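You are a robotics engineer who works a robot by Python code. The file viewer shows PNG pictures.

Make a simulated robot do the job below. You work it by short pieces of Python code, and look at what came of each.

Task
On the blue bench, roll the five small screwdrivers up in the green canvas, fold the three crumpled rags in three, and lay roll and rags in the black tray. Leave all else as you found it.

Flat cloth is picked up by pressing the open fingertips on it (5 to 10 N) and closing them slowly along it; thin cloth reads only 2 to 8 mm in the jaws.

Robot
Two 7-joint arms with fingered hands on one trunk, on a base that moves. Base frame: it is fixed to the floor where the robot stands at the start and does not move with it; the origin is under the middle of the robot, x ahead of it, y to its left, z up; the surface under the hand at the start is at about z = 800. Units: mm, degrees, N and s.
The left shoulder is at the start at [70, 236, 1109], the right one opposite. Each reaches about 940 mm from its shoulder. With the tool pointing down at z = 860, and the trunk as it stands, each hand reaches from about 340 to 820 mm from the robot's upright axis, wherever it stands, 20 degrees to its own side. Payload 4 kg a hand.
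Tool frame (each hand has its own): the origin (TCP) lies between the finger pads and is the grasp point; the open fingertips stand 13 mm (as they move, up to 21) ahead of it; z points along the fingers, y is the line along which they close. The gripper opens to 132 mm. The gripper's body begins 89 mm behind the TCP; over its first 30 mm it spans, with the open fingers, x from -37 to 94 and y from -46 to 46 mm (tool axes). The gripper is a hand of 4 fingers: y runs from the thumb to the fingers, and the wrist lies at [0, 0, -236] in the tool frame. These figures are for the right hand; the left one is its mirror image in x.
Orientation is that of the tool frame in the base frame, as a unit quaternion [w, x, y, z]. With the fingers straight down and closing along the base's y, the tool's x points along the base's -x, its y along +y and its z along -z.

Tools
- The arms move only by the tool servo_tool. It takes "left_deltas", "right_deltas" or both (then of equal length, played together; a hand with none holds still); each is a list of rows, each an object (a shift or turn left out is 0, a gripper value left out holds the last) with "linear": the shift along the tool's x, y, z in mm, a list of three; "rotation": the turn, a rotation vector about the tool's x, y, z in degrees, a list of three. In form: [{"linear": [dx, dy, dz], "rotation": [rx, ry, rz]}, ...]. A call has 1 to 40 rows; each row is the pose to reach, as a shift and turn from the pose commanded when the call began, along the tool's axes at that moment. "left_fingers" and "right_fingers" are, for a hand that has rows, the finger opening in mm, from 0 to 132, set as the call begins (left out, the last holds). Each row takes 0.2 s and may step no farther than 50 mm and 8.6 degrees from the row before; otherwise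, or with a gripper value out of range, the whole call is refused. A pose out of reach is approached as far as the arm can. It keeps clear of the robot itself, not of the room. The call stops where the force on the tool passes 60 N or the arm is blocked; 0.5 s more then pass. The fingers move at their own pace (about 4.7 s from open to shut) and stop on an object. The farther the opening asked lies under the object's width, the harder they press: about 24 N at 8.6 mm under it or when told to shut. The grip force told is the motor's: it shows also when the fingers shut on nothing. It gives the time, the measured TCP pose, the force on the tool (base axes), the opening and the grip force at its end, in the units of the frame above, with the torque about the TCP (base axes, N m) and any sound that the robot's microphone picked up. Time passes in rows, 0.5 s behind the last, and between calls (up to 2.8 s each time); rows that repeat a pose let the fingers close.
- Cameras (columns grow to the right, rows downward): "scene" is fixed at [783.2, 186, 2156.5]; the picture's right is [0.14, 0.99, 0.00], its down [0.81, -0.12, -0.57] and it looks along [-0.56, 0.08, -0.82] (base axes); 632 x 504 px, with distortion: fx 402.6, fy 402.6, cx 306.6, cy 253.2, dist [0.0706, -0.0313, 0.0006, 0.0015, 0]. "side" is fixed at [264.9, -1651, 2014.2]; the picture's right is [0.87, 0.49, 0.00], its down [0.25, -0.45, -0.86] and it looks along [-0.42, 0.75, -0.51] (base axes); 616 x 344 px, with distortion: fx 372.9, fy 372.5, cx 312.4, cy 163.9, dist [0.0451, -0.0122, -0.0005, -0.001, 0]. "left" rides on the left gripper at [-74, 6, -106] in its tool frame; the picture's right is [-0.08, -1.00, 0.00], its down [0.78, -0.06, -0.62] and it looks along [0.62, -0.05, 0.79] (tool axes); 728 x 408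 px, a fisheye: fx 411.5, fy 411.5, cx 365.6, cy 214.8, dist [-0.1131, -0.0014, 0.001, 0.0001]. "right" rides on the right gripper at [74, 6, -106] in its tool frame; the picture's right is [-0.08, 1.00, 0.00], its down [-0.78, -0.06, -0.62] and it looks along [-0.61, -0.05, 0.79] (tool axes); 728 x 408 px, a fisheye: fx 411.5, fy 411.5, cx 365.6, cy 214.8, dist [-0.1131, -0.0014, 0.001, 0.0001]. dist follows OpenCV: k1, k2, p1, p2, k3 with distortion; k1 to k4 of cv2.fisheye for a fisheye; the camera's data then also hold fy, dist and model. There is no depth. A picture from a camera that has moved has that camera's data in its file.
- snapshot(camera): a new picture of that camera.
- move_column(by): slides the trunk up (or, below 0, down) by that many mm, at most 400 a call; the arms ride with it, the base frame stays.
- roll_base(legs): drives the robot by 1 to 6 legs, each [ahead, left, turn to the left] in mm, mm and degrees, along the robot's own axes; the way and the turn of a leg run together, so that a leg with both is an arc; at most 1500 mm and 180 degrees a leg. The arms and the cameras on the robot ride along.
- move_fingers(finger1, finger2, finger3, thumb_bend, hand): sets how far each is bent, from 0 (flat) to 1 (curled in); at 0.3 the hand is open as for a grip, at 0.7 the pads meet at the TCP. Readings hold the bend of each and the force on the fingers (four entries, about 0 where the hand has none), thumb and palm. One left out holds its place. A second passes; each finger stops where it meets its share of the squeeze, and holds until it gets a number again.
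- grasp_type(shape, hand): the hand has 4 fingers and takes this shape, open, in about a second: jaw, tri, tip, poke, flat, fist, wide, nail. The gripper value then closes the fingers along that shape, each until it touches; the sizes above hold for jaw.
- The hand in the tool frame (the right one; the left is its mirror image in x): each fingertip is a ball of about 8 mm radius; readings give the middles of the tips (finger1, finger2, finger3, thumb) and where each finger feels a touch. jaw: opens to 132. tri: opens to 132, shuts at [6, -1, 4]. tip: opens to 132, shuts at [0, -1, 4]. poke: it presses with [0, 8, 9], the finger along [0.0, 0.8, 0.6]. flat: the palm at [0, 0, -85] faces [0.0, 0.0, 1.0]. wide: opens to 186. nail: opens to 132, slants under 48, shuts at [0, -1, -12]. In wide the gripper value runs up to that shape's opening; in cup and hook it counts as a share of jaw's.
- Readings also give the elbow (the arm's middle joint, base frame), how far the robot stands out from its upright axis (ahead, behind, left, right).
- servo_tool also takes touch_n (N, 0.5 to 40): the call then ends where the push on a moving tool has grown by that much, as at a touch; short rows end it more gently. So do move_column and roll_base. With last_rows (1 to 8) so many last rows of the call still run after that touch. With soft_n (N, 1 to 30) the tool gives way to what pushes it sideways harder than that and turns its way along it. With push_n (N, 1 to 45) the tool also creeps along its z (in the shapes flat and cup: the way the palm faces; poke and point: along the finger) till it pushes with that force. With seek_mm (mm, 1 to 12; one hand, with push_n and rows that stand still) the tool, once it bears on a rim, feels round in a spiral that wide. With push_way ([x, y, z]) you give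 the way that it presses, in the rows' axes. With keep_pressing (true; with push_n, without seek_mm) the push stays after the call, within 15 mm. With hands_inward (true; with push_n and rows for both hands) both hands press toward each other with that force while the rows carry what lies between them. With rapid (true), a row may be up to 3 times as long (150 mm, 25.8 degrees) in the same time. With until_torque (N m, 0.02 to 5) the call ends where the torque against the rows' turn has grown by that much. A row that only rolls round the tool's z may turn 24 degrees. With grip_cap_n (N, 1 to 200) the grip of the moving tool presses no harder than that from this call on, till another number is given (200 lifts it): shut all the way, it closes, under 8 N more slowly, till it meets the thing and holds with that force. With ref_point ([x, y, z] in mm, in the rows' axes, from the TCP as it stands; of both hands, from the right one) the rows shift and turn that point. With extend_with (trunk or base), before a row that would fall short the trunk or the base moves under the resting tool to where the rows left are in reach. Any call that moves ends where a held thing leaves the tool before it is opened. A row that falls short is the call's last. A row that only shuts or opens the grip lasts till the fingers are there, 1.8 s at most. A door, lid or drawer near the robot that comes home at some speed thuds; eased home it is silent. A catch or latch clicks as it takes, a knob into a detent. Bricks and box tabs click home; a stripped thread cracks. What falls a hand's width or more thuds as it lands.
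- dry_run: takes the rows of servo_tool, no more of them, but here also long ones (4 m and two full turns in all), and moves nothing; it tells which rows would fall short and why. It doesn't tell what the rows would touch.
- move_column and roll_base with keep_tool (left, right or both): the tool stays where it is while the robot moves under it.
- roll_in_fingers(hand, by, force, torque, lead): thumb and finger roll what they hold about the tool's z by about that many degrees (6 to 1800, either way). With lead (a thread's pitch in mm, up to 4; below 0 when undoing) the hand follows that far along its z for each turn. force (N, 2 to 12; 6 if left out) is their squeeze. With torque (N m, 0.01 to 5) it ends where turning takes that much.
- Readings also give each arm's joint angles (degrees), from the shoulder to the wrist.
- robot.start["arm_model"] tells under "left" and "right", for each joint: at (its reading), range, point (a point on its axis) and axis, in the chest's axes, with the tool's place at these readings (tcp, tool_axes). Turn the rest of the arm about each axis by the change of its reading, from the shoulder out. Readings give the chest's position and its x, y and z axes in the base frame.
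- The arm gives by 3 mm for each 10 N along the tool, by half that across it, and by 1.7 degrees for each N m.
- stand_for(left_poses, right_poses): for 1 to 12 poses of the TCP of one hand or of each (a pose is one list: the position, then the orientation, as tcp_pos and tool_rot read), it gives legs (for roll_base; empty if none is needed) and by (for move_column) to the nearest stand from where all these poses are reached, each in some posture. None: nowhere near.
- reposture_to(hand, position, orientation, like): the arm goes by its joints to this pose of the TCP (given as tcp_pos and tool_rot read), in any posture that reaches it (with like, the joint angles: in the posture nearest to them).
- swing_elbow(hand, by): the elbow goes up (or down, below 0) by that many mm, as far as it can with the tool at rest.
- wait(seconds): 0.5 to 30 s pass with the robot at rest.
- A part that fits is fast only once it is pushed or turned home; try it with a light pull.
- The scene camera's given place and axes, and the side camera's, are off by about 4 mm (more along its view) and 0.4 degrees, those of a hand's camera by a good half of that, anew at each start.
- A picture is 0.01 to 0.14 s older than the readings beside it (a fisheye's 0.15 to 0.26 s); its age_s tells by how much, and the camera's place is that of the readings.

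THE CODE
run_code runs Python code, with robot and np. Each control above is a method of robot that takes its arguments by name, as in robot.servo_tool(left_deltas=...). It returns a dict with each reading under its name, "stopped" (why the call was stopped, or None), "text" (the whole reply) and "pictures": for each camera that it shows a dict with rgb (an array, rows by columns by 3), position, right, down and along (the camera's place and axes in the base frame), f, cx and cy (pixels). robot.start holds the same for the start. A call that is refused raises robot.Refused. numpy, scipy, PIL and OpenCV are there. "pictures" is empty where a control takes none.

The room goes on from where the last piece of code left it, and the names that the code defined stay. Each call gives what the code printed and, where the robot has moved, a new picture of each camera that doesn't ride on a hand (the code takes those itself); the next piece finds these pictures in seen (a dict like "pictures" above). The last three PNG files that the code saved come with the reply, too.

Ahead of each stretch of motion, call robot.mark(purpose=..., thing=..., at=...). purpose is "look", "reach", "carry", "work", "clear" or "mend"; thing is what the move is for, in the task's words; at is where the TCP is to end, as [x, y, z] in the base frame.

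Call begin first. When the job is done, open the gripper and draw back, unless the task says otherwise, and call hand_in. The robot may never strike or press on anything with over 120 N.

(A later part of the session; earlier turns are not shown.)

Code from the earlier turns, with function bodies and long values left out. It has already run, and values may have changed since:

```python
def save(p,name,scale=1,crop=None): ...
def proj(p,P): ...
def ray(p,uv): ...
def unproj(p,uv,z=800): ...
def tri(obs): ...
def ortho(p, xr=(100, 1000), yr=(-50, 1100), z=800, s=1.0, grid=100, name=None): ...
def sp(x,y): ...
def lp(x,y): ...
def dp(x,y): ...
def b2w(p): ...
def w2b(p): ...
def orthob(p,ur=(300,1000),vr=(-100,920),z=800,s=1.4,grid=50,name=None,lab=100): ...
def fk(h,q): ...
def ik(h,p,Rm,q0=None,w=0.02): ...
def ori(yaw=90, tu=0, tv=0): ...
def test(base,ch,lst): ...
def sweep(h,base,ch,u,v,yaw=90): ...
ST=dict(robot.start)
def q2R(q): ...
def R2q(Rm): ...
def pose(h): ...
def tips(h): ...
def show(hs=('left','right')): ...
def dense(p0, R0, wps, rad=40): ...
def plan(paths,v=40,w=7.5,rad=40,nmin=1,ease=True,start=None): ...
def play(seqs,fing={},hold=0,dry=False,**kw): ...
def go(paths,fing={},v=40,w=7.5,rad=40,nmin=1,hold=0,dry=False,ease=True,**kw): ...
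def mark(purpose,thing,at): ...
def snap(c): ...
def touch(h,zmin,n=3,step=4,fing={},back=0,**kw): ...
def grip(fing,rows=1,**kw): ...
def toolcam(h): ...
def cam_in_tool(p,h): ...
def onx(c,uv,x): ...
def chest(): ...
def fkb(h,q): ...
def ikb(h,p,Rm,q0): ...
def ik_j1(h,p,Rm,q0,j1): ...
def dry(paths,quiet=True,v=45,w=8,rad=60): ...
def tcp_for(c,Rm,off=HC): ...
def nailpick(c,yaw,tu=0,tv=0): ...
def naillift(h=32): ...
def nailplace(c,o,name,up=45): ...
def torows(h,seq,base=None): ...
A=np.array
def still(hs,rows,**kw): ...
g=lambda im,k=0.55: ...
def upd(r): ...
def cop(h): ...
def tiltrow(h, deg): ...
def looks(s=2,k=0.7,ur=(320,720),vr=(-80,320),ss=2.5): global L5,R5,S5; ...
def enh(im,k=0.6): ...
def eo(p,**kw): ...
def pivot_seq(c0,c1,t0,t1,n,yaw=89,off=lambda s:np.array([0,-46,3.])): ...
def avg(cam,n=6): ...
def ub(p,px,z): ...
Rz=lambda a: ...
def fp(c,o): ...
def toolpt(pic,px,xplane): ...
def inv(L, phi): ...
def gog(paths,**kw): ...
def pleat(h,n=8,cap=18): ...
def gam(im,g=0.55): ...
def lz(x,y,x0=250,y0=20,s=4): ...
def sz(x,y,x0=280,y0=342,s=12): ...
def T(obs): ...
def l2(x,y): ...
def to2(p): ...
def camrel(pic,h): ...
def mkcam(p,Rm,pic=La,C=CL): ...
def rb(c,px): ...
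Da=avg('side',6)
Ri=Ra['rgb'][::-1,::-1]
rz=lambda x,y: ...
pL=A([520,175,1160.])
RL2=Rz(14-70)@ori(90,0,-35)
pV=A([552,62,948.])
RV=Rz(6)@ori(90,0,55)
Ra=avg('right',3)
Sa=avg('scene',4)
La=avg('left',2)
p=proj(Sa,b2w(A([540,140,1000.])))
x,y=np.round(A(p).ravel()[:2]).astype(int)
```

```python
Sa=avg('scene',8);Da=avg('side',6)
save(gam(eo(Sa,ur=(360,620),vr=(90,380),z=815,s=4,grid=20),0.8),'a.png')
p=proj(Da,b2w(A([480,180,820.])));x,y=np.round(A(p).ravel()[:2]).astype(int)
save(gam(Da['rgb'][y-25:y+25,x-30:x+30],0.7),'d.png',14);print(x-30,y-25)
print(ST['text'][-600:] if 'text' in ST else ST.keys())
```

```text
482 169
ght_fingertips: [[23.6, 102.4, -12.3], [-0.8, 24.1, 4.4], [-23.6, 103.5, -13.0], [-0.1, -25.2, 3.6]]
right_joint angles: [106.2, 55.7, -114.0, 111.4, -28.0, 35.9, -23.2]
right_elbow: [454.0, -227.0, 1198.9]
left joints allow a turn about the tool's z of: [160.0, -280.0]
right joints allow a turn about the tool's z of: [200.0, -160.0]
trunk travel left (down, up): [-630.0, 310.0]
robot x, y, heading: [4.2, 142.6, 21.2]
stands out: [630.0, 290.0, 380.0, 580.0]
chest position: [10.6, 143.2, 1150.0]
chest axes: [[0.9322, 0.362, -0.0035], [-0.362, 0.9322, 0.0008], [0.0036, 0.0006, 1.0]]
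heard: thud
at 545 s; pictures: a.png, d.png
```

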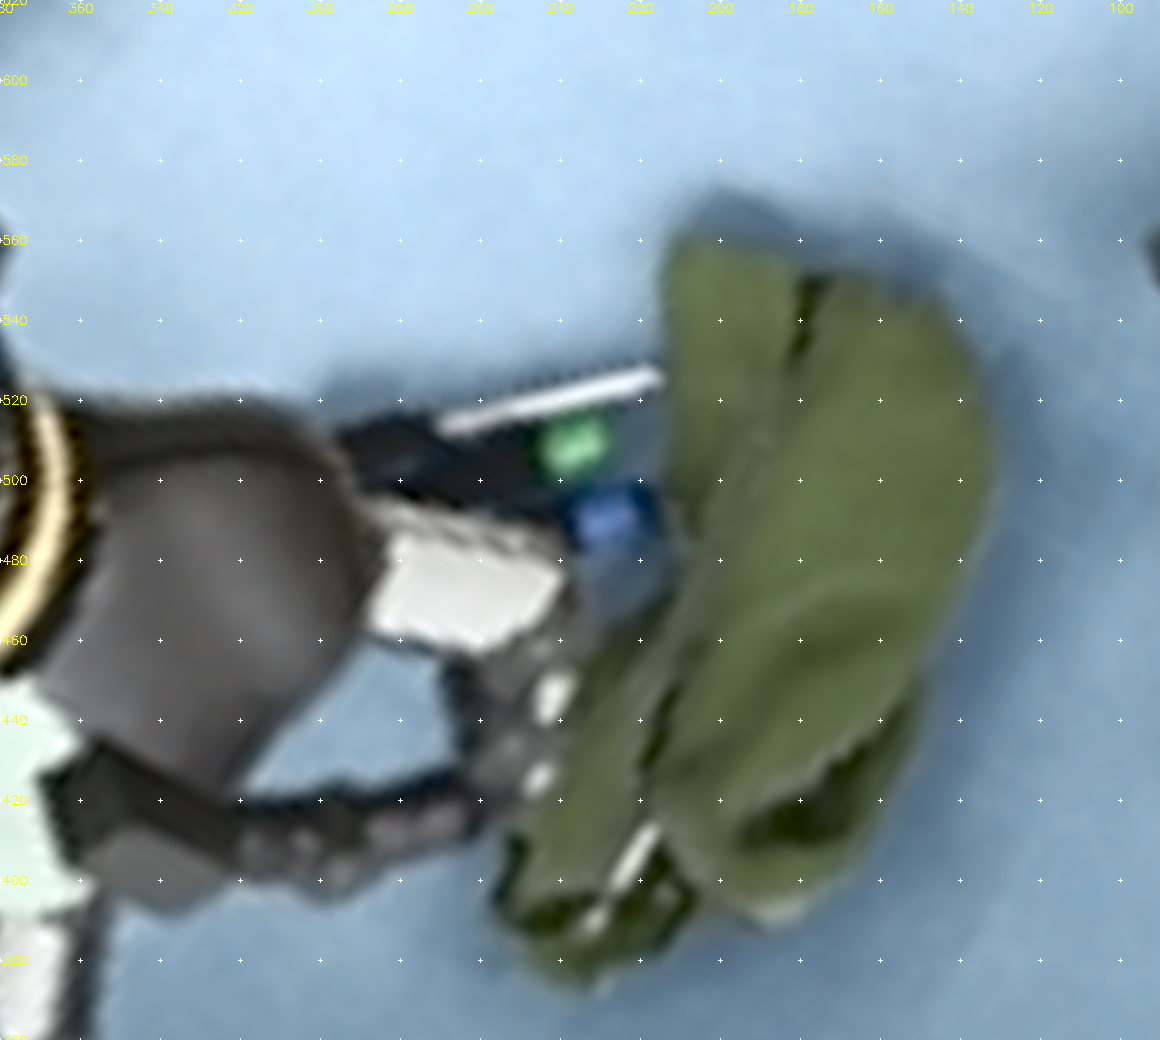

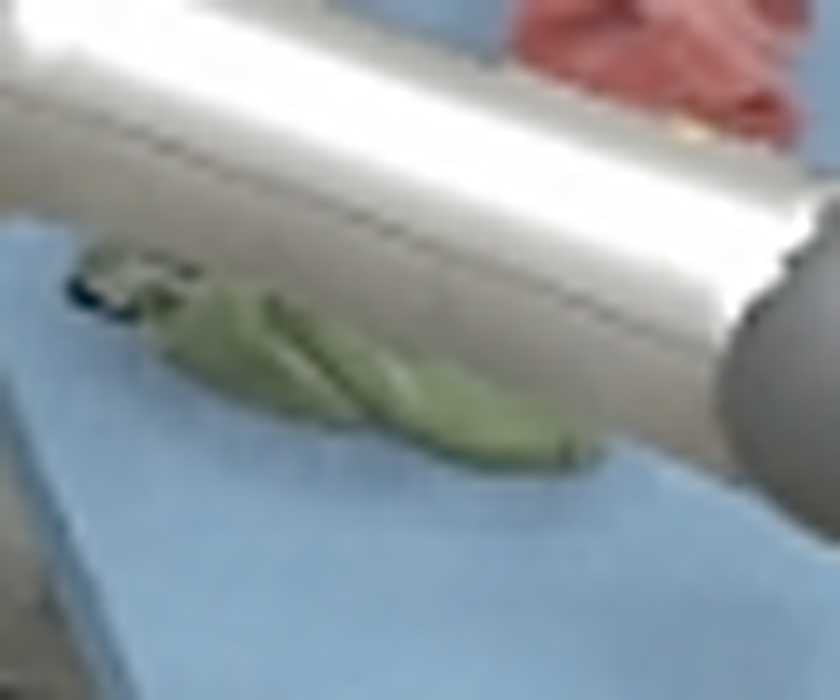

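```python
pL=A([560,185,905.]); RL3=ori(15,0,0)
pV=A([470,70,920.]); RV=ori(90,0,22)
mark('mend','green canvas: reach for the open end of the fallen bundle',pL)
gog({'left':[(pL,RL3)],'right':[(pV,RV)]},fing={'left':40,'right':40},v=30,w=6,hold=1)
show(['left','right'])
snap('left');La=avg('left',3);Ra=avg('right',3)
save(gam(La['rgb'],0.6),'l.png',2);save(gam(Ra['rgb'],0.6)[::-1,::-1],'r.png',2)
```

```text
t 547.8 stopped: None
left [558.7 184.1 904.4] z [-0. -0. -1.] y [-0.26  0.97 -0.  ] F [ 0.9 -0.8  2.5] w 40.3 gf 0.0 ff [0.0, 0.1, 0.0, 0.0, 0.0, 0.1] q [129, 11, -129, 105, -51, 29, -74]
right [469.4  69.7 919.8] z [-0.    0.38 -0.93] y [-1. -0.  0.] F [-0.4 -0.9  0.8] w 38.8 gf 0.1 ff [0.0, 0.0, 0.0, 0.0, 0.0, 0.1] q [120, 42, -113, 130, -51, 15, 2]
at 548 s; pictures: scene, side, l.png, r.png
```

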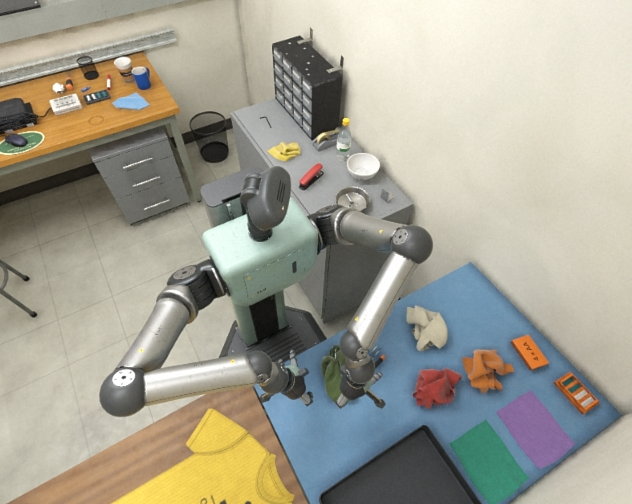

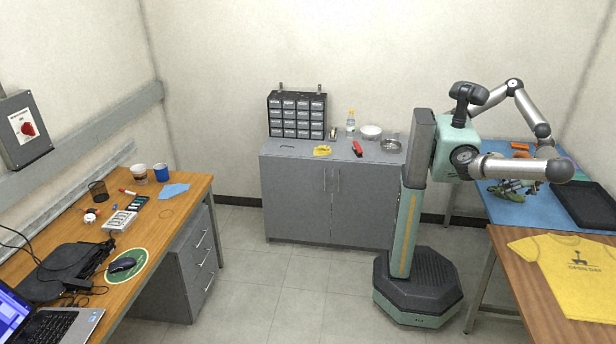

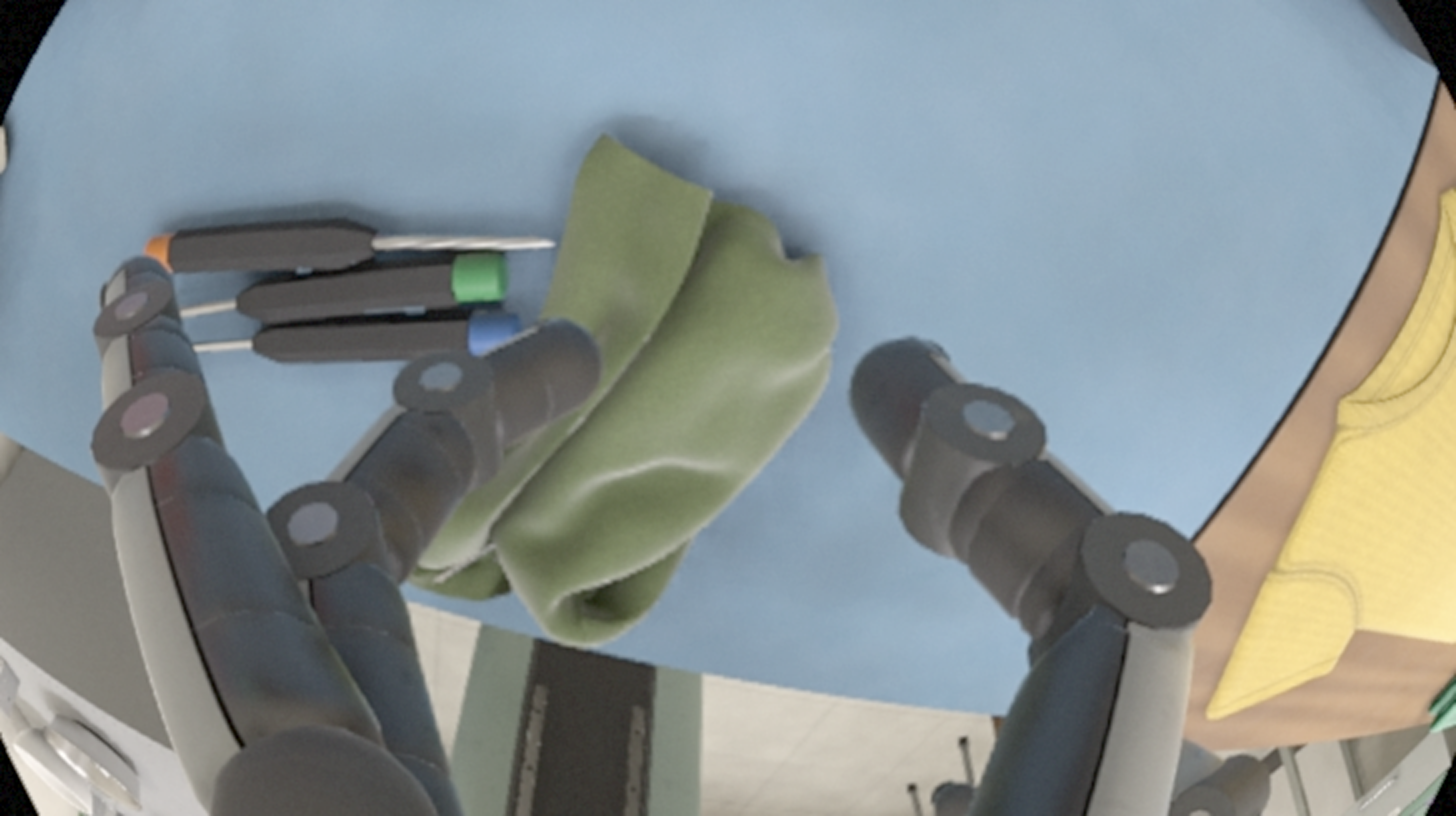

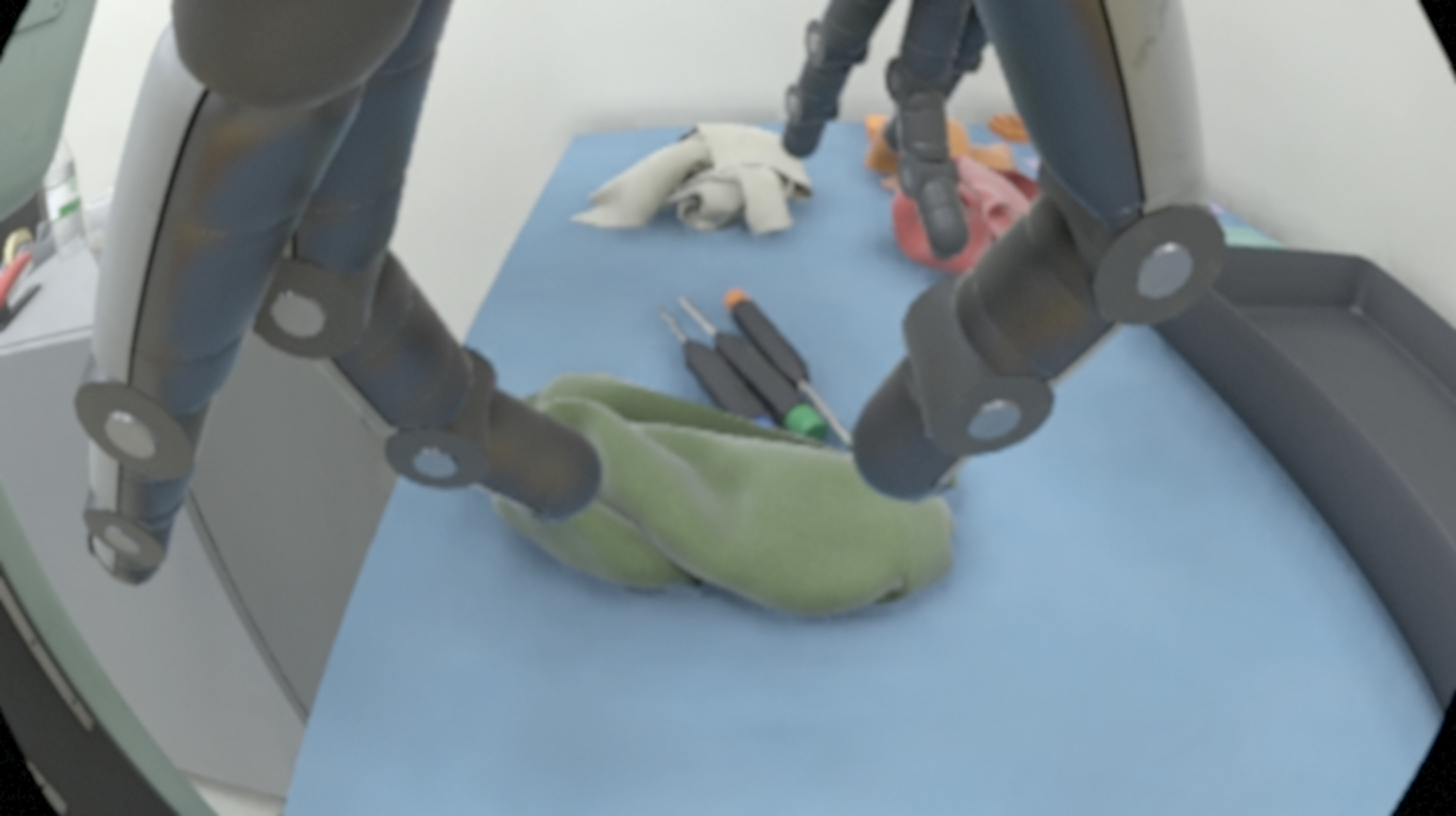

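```python
def p2(x,y): return (x/2-0.5,y/2-0.5)
def sp(u,v,z=815): return A(proj(Sa,b2w(A([u,v,z])))).ravel()[:2]
print('B',T([(La,p2(712,192)),(Sa,sp(554,179))]))
print('foldtip',T([(La,p2(605,135)),(Sa,sp(561,208))]))
print('foldtip R',T([(La,p2(605,135)),(Ra,l2(962,460))]))
print('B R',T([(La,p2(712,192)),(Ra,l2(957,483))]))
print('green end',T([(La,p2(505,277)),(Ra,l2(812,428))]))
print('orange tip',T([(La,p2(555,244)),(Sa,sp(526,214))]))
print('shaft tip',T([(La,p2(440,578)),(Sa,sp(386,232))]))
print('shaft root',T([(La,p2(492,545)),(Sa,sp(413,216))]))
for px in [(712,192),(605,135),(548,310),(650,340),(820,260),(765,215),(835,330)]:
    print(px,[np.round(ub(La,p2(*px),z)).tolist() for z in (805,820,835)])
save(gam(La['rgb'][50:200,250:440],0.7),'l.png',7)
save(gam(Ra['rgb'][::-1,::-1][170:320,230:500],0.7),'r.png',5)
```

```text
B (array([548.7, 184.5, 794.2]), ([array([ 2.4, -2.1]), array([ 0. , -0.6])],))
foldtip (array([553.1, 217.8, 782.3]), ([array([ 4.3, -2.8]), array([ 0.2, -0.9])],))
foldtip R (array([565.1, 214.9, 808.3]), ([array([ 9.5, -7.6]), array([6.6, 3.8])],))
B R (array([556.9, 186.7, 815.7]), ([array([ 3. , -2.4]), array([2.3, 1.1])],))
green end (array([512.5, 234.4, 811.9]), ([array([ 0.2, -0.2]), array([0.1, 0.1])],))
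orange tip (array([520.8, 221.2, 797.2]), ([array([ 5.2, -1.6]), array([ 0.5, -0.9])],))
shaft tip (array([386.6, 234.9, 819.1]), ([array([4.9, 0. ]), array([ 0.9, -0.7])],))
shaft root (array([413.4, 218.1, 819.3]), ([array([ 4.3, -0.3]), array([ 0.7, -0.6])],))
(712, 192) [[551.0, 186.0, 805.0], [557.0, 188.0, 820.0], [562.0, 190.0, 835.0]]
(605, 135) [[558.0, 219.0, 805.0], [564.0, 218.0, 820.0], [569.0, 217.0, 835.0]]
(548, 310) [[501.0, 220.0, 805.0], [511.0, 220.0, 820.0], [520.0, 219.0, 835.0]]
(650, 340) [[501.0, 189.0, 805.0], [510.0, 190.0, 820.0], [519.0, 192.0, 835.0]]
(820, 260) [[542.0, 152.0, 805.0], [548.0, 156.0, 820.0], [554.0, 160.0, 835.0]]
(765, 215) [[549.0, 171.0, 805.0], [555.0, 174.0, 820.0], [561.0, 176.0, 835.0]]
(835, 330) [[522.0, 139.0, 805.0], [530.0, 144.0, 820.0], [537.0, 149.0, 835.0]]
at 548 s; pictures: l.png, r.png
```

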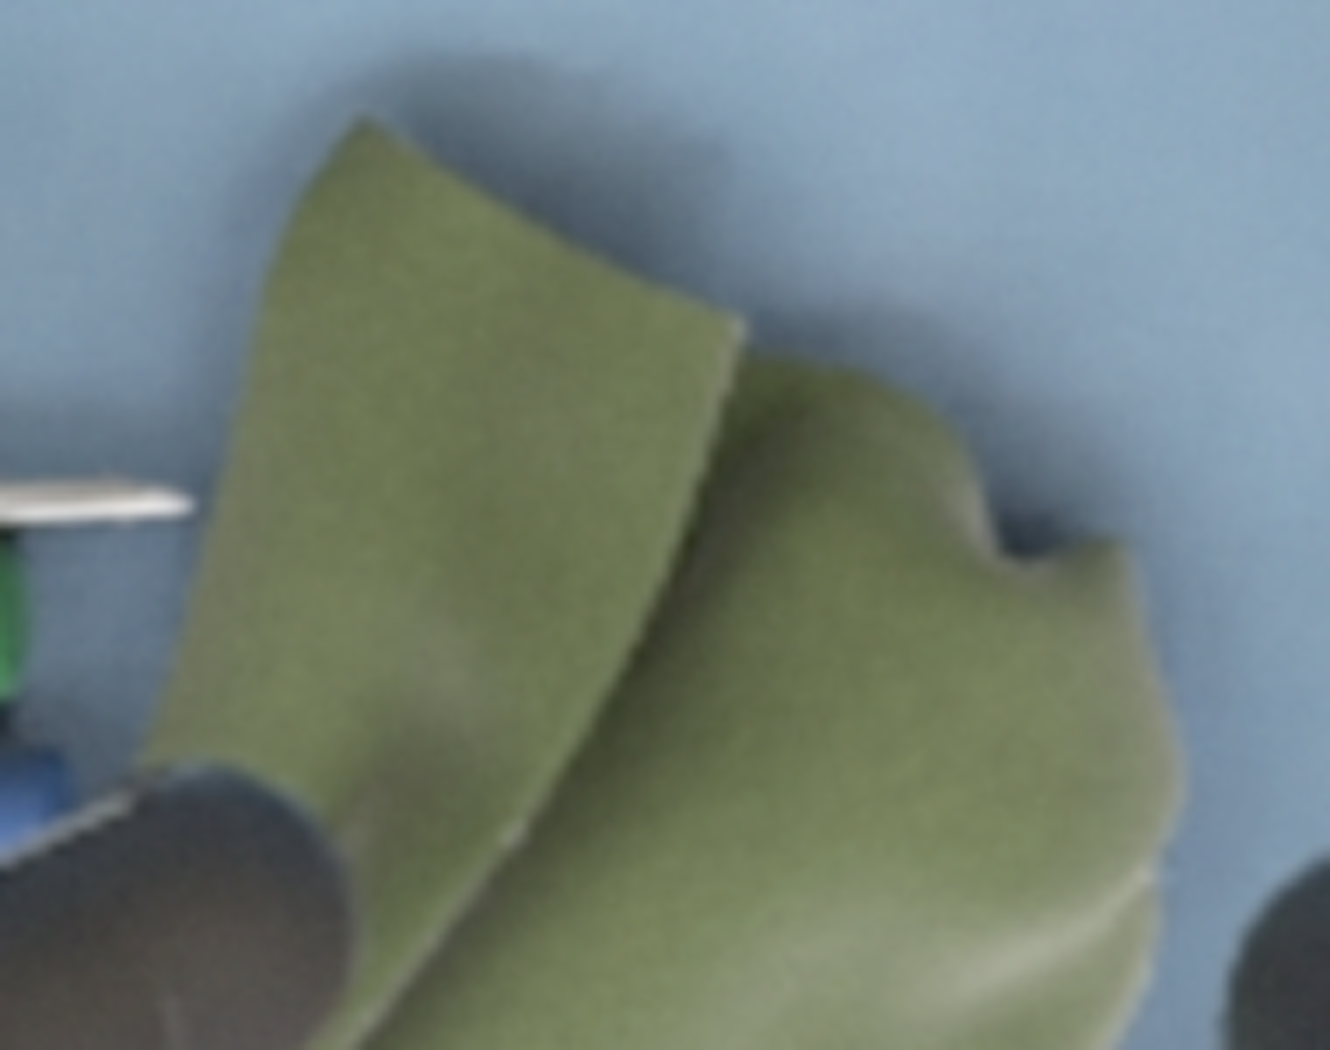

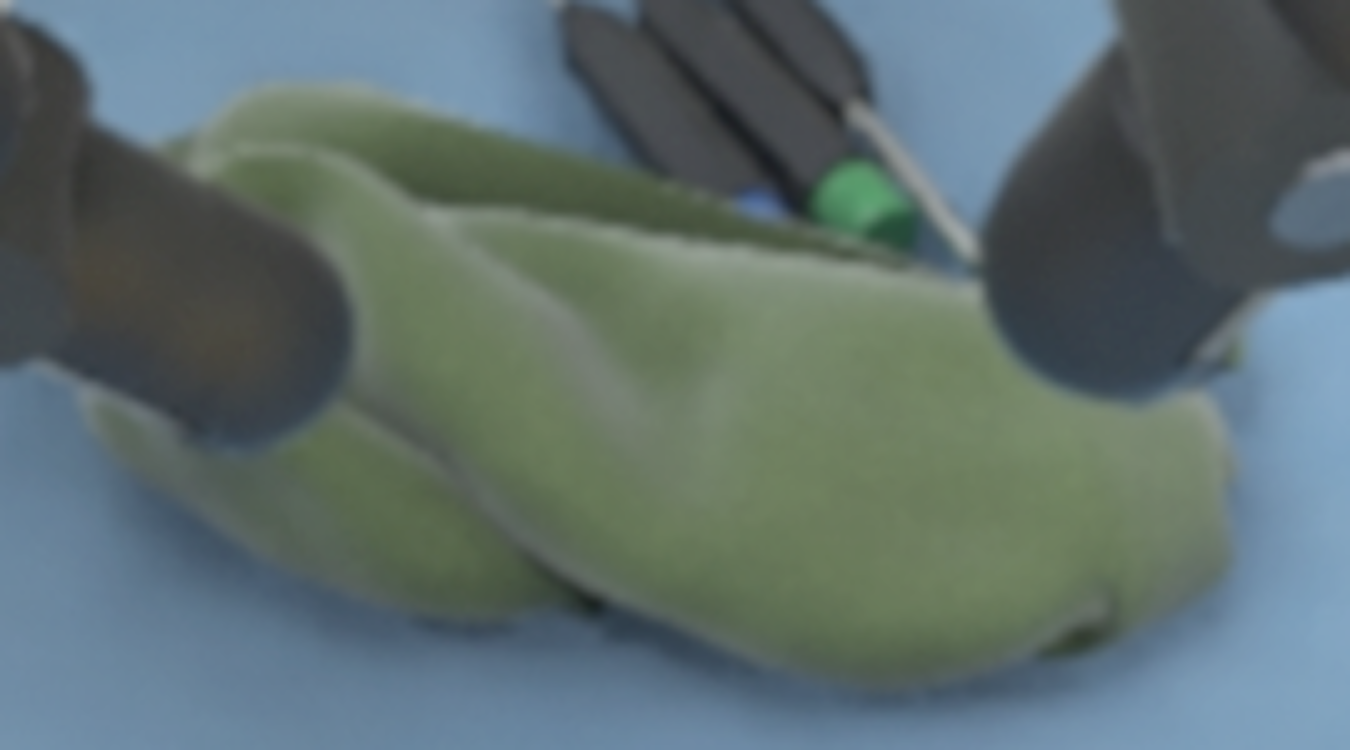

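```python
RL4=ori(-8,0,0); tg=A([550,214.5,819.])
mark('mend','green canvas: pinch its outer corner',tg)
gog({'left':[(A([551,213,860.]),RL4),(tg,RL4)]},fing={'left':31},v=16,w=6,rad=20)
snap('left');Lb=avg('left',2)
pleat('left',6,24)
snap('left');La=avg('left',2)
save(np.vstack([gam(Lb['rgb'],0.6)[40:310,180:560],gam(La['rgb'],0.6)[40:310,180:560]]),'l.png',3)
show(['left'])
```

```text
cop [-38.  86.] F [1.2, -1.2, 3.0]
t 553.8 stopped: None
left [550.4 214.7 816.2] z [-0. -0. -1.] y [ 0.14  0.99 -0.  ] F [ 0.7 -1.9  5.5] w 0.0 gf 23.8 ff [0.1, 0.0, 0.0, 0.1, 0.0, 0.0] q [116, 16, -128, 107, -54, 15, -100]
t 553.8 stopped: None
left [550.4 214.7 816.2] z [-0. -0. -1.] y [ 0.14  0.99 -0.  ] F [ 0.7 -1.9  5.5] w 0.0 gf 23.8 ff [0.1, 0.0, 0.0, 0.1, 0.0, 0.0] q [116, 16, -128, 107, -54, 15, -100]
at 554 s; pictures: scene, side, l.png
```

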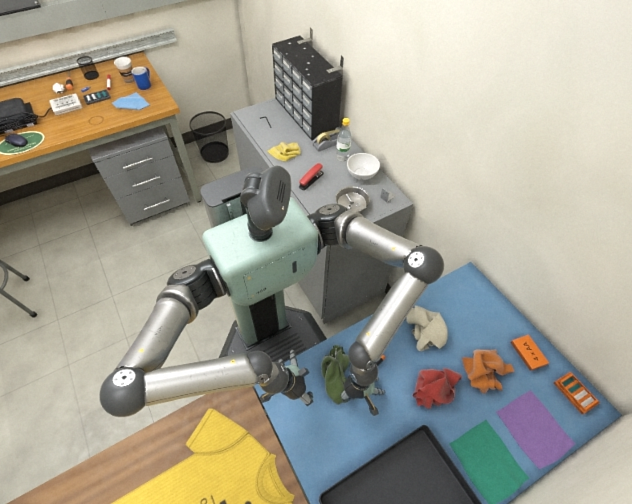

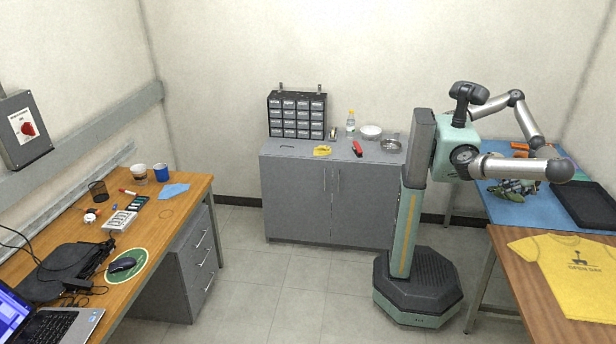

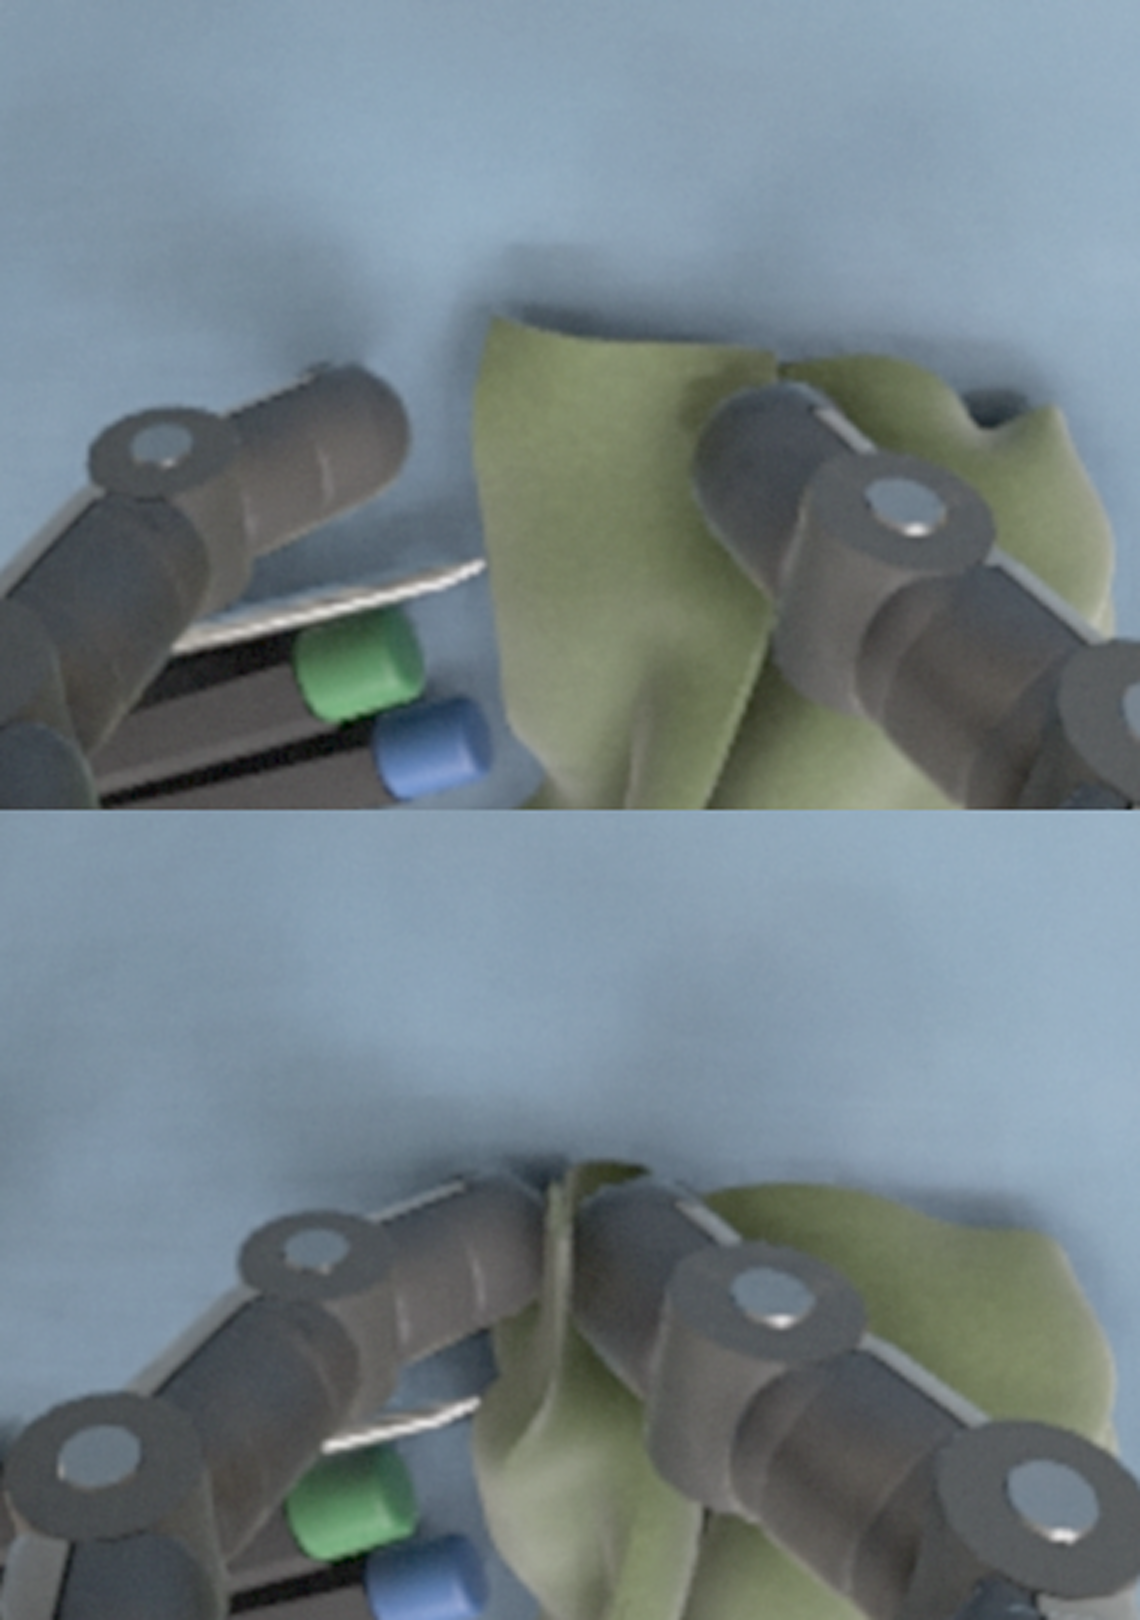

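```python
tg=A([485,200,1000.])
mark('mend','green canvas: lift the corner to unroll the tube',tg)
gog({'left':[(A([548,203,865.]),RL4),(A([520,198,940.]),ori(15,0,0)),(tg,ori(35,0,-8))]},v=13,w=4,rad=30,hold=2)
snap('left');La=avg('left',2);Ra=avg('right',2);Sa=avg('scene',3)
save(np.vstack([gam(La['rgb'],0.65),gam(Ra['rgb'],0.65)[::-1,::-1]]),'lr.png',2)
save(gam(eo(Sa,ur=(340,620),vr=(60,380),z=810,s=3,grid=20),0.8),'a.png')
show(['left'])
```

```text
t 558.1 stopped: None
left [484.2 200.6 999.4] z [ 0.   -0.13 -0.99] y [-0.57  0.81 -0.11] F [ 1.2 -0.8  1.1] w 0.0 gf 23.7 ff [0.0, 0.1, 0.1, 0.1, 0.1, 0.1] q [131, 30, -108, 121, -65, 31, -51]
at 559 s; pictures: scene, side, lr.png, a.png
```

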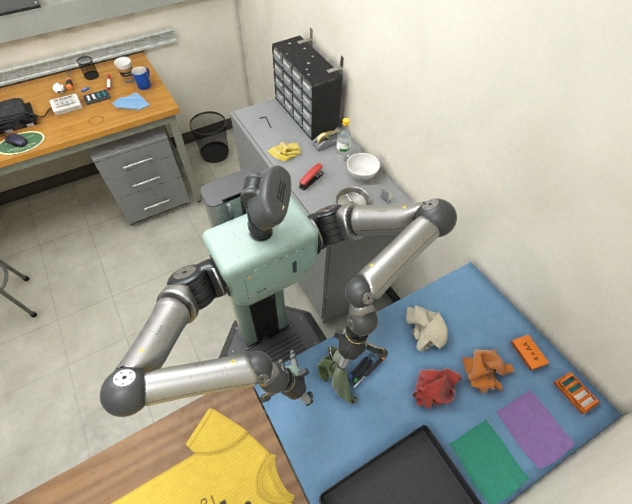

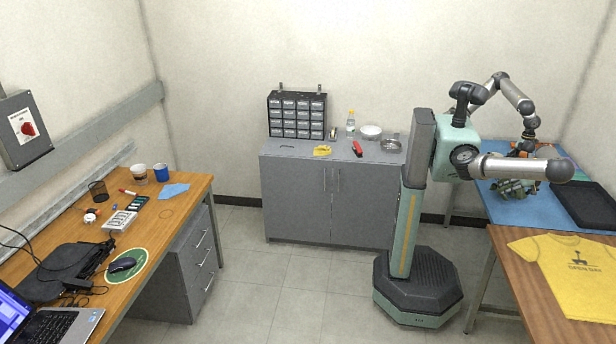

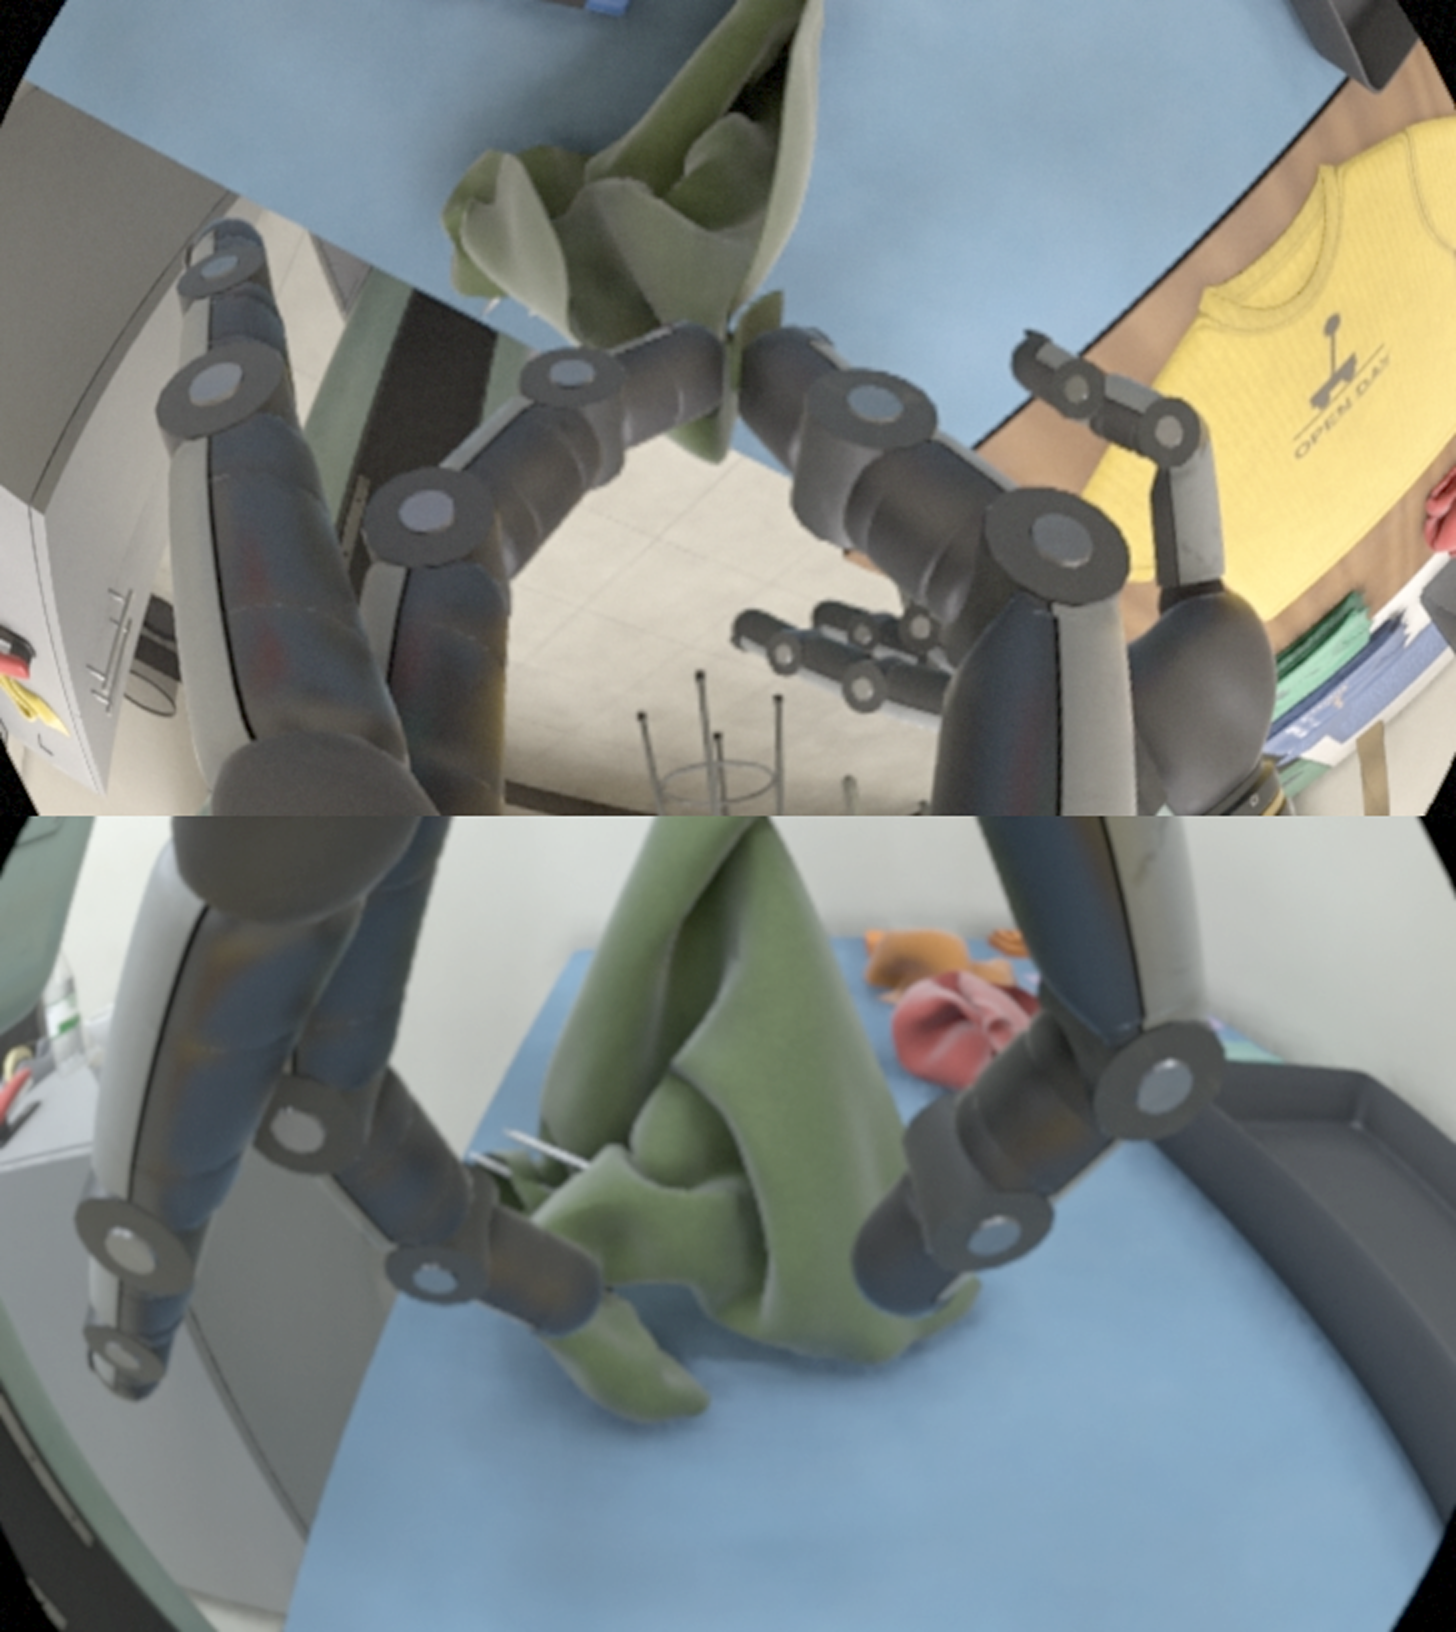

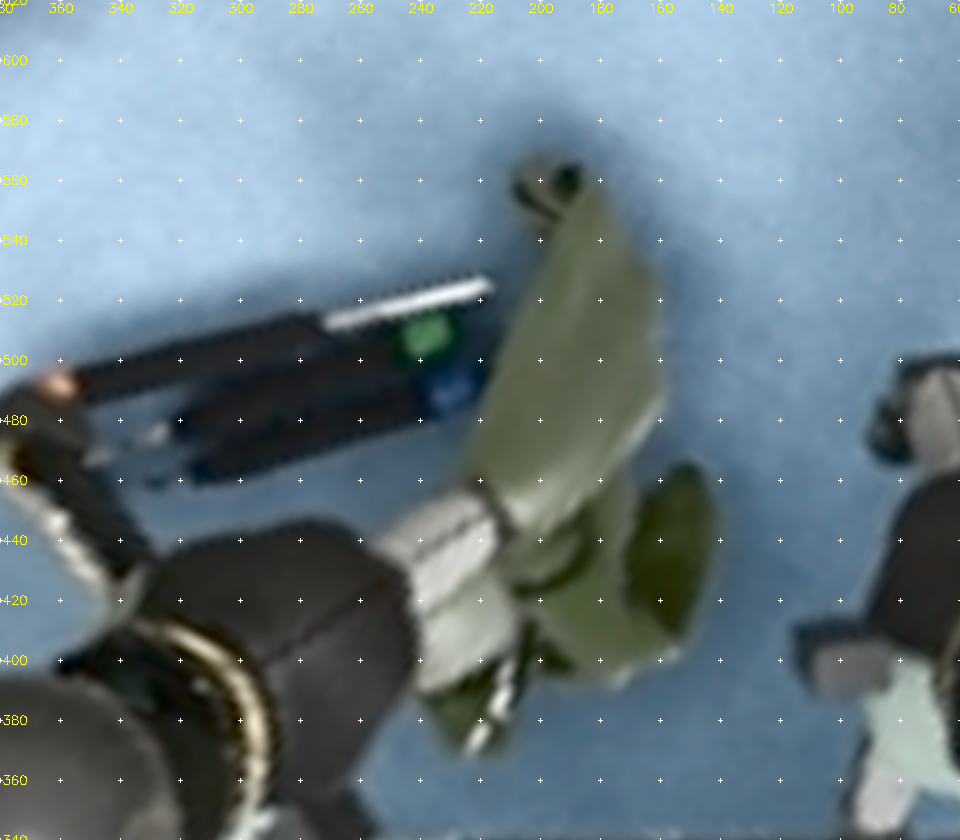

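```python
tg=A([490,190,1095.])
mark('mend','green canvas: lift the corner further',tg)
gog({'left':[(tg,ori(50,0,-22))]},v=10,w=3,hold=2)
snap('left');La=avg('left',2);Ra=avg('right',2);Sa=avg('scene',3)
save(np.vstack([gam(La['rgb'],0.65),gam(Ra['rgb'],0.65)[::-1,::-1]]),'lr.png',2)
save(gam(eo(Sa,ur=(340,620),vr=(60,380),z=810,s=3,grid=20),0.8),'a.png')
show(['left'])
```

```text
t 561.8 stopped: None
left [ 489.8  190.1 1094.7] z [ 0.   -0.38 -0.93] y [-0.77  0.59 -0.24] F [1.6 0.2 0.1] w 0.0 gf 23.7 ff [0.0, 0.0, 0.0, 0.0, 0.0, 0.1] q [134, 40, -101, 118, -63, 40, -38]
at 563 s; pictures: scene, side, lr.png, a.png
```

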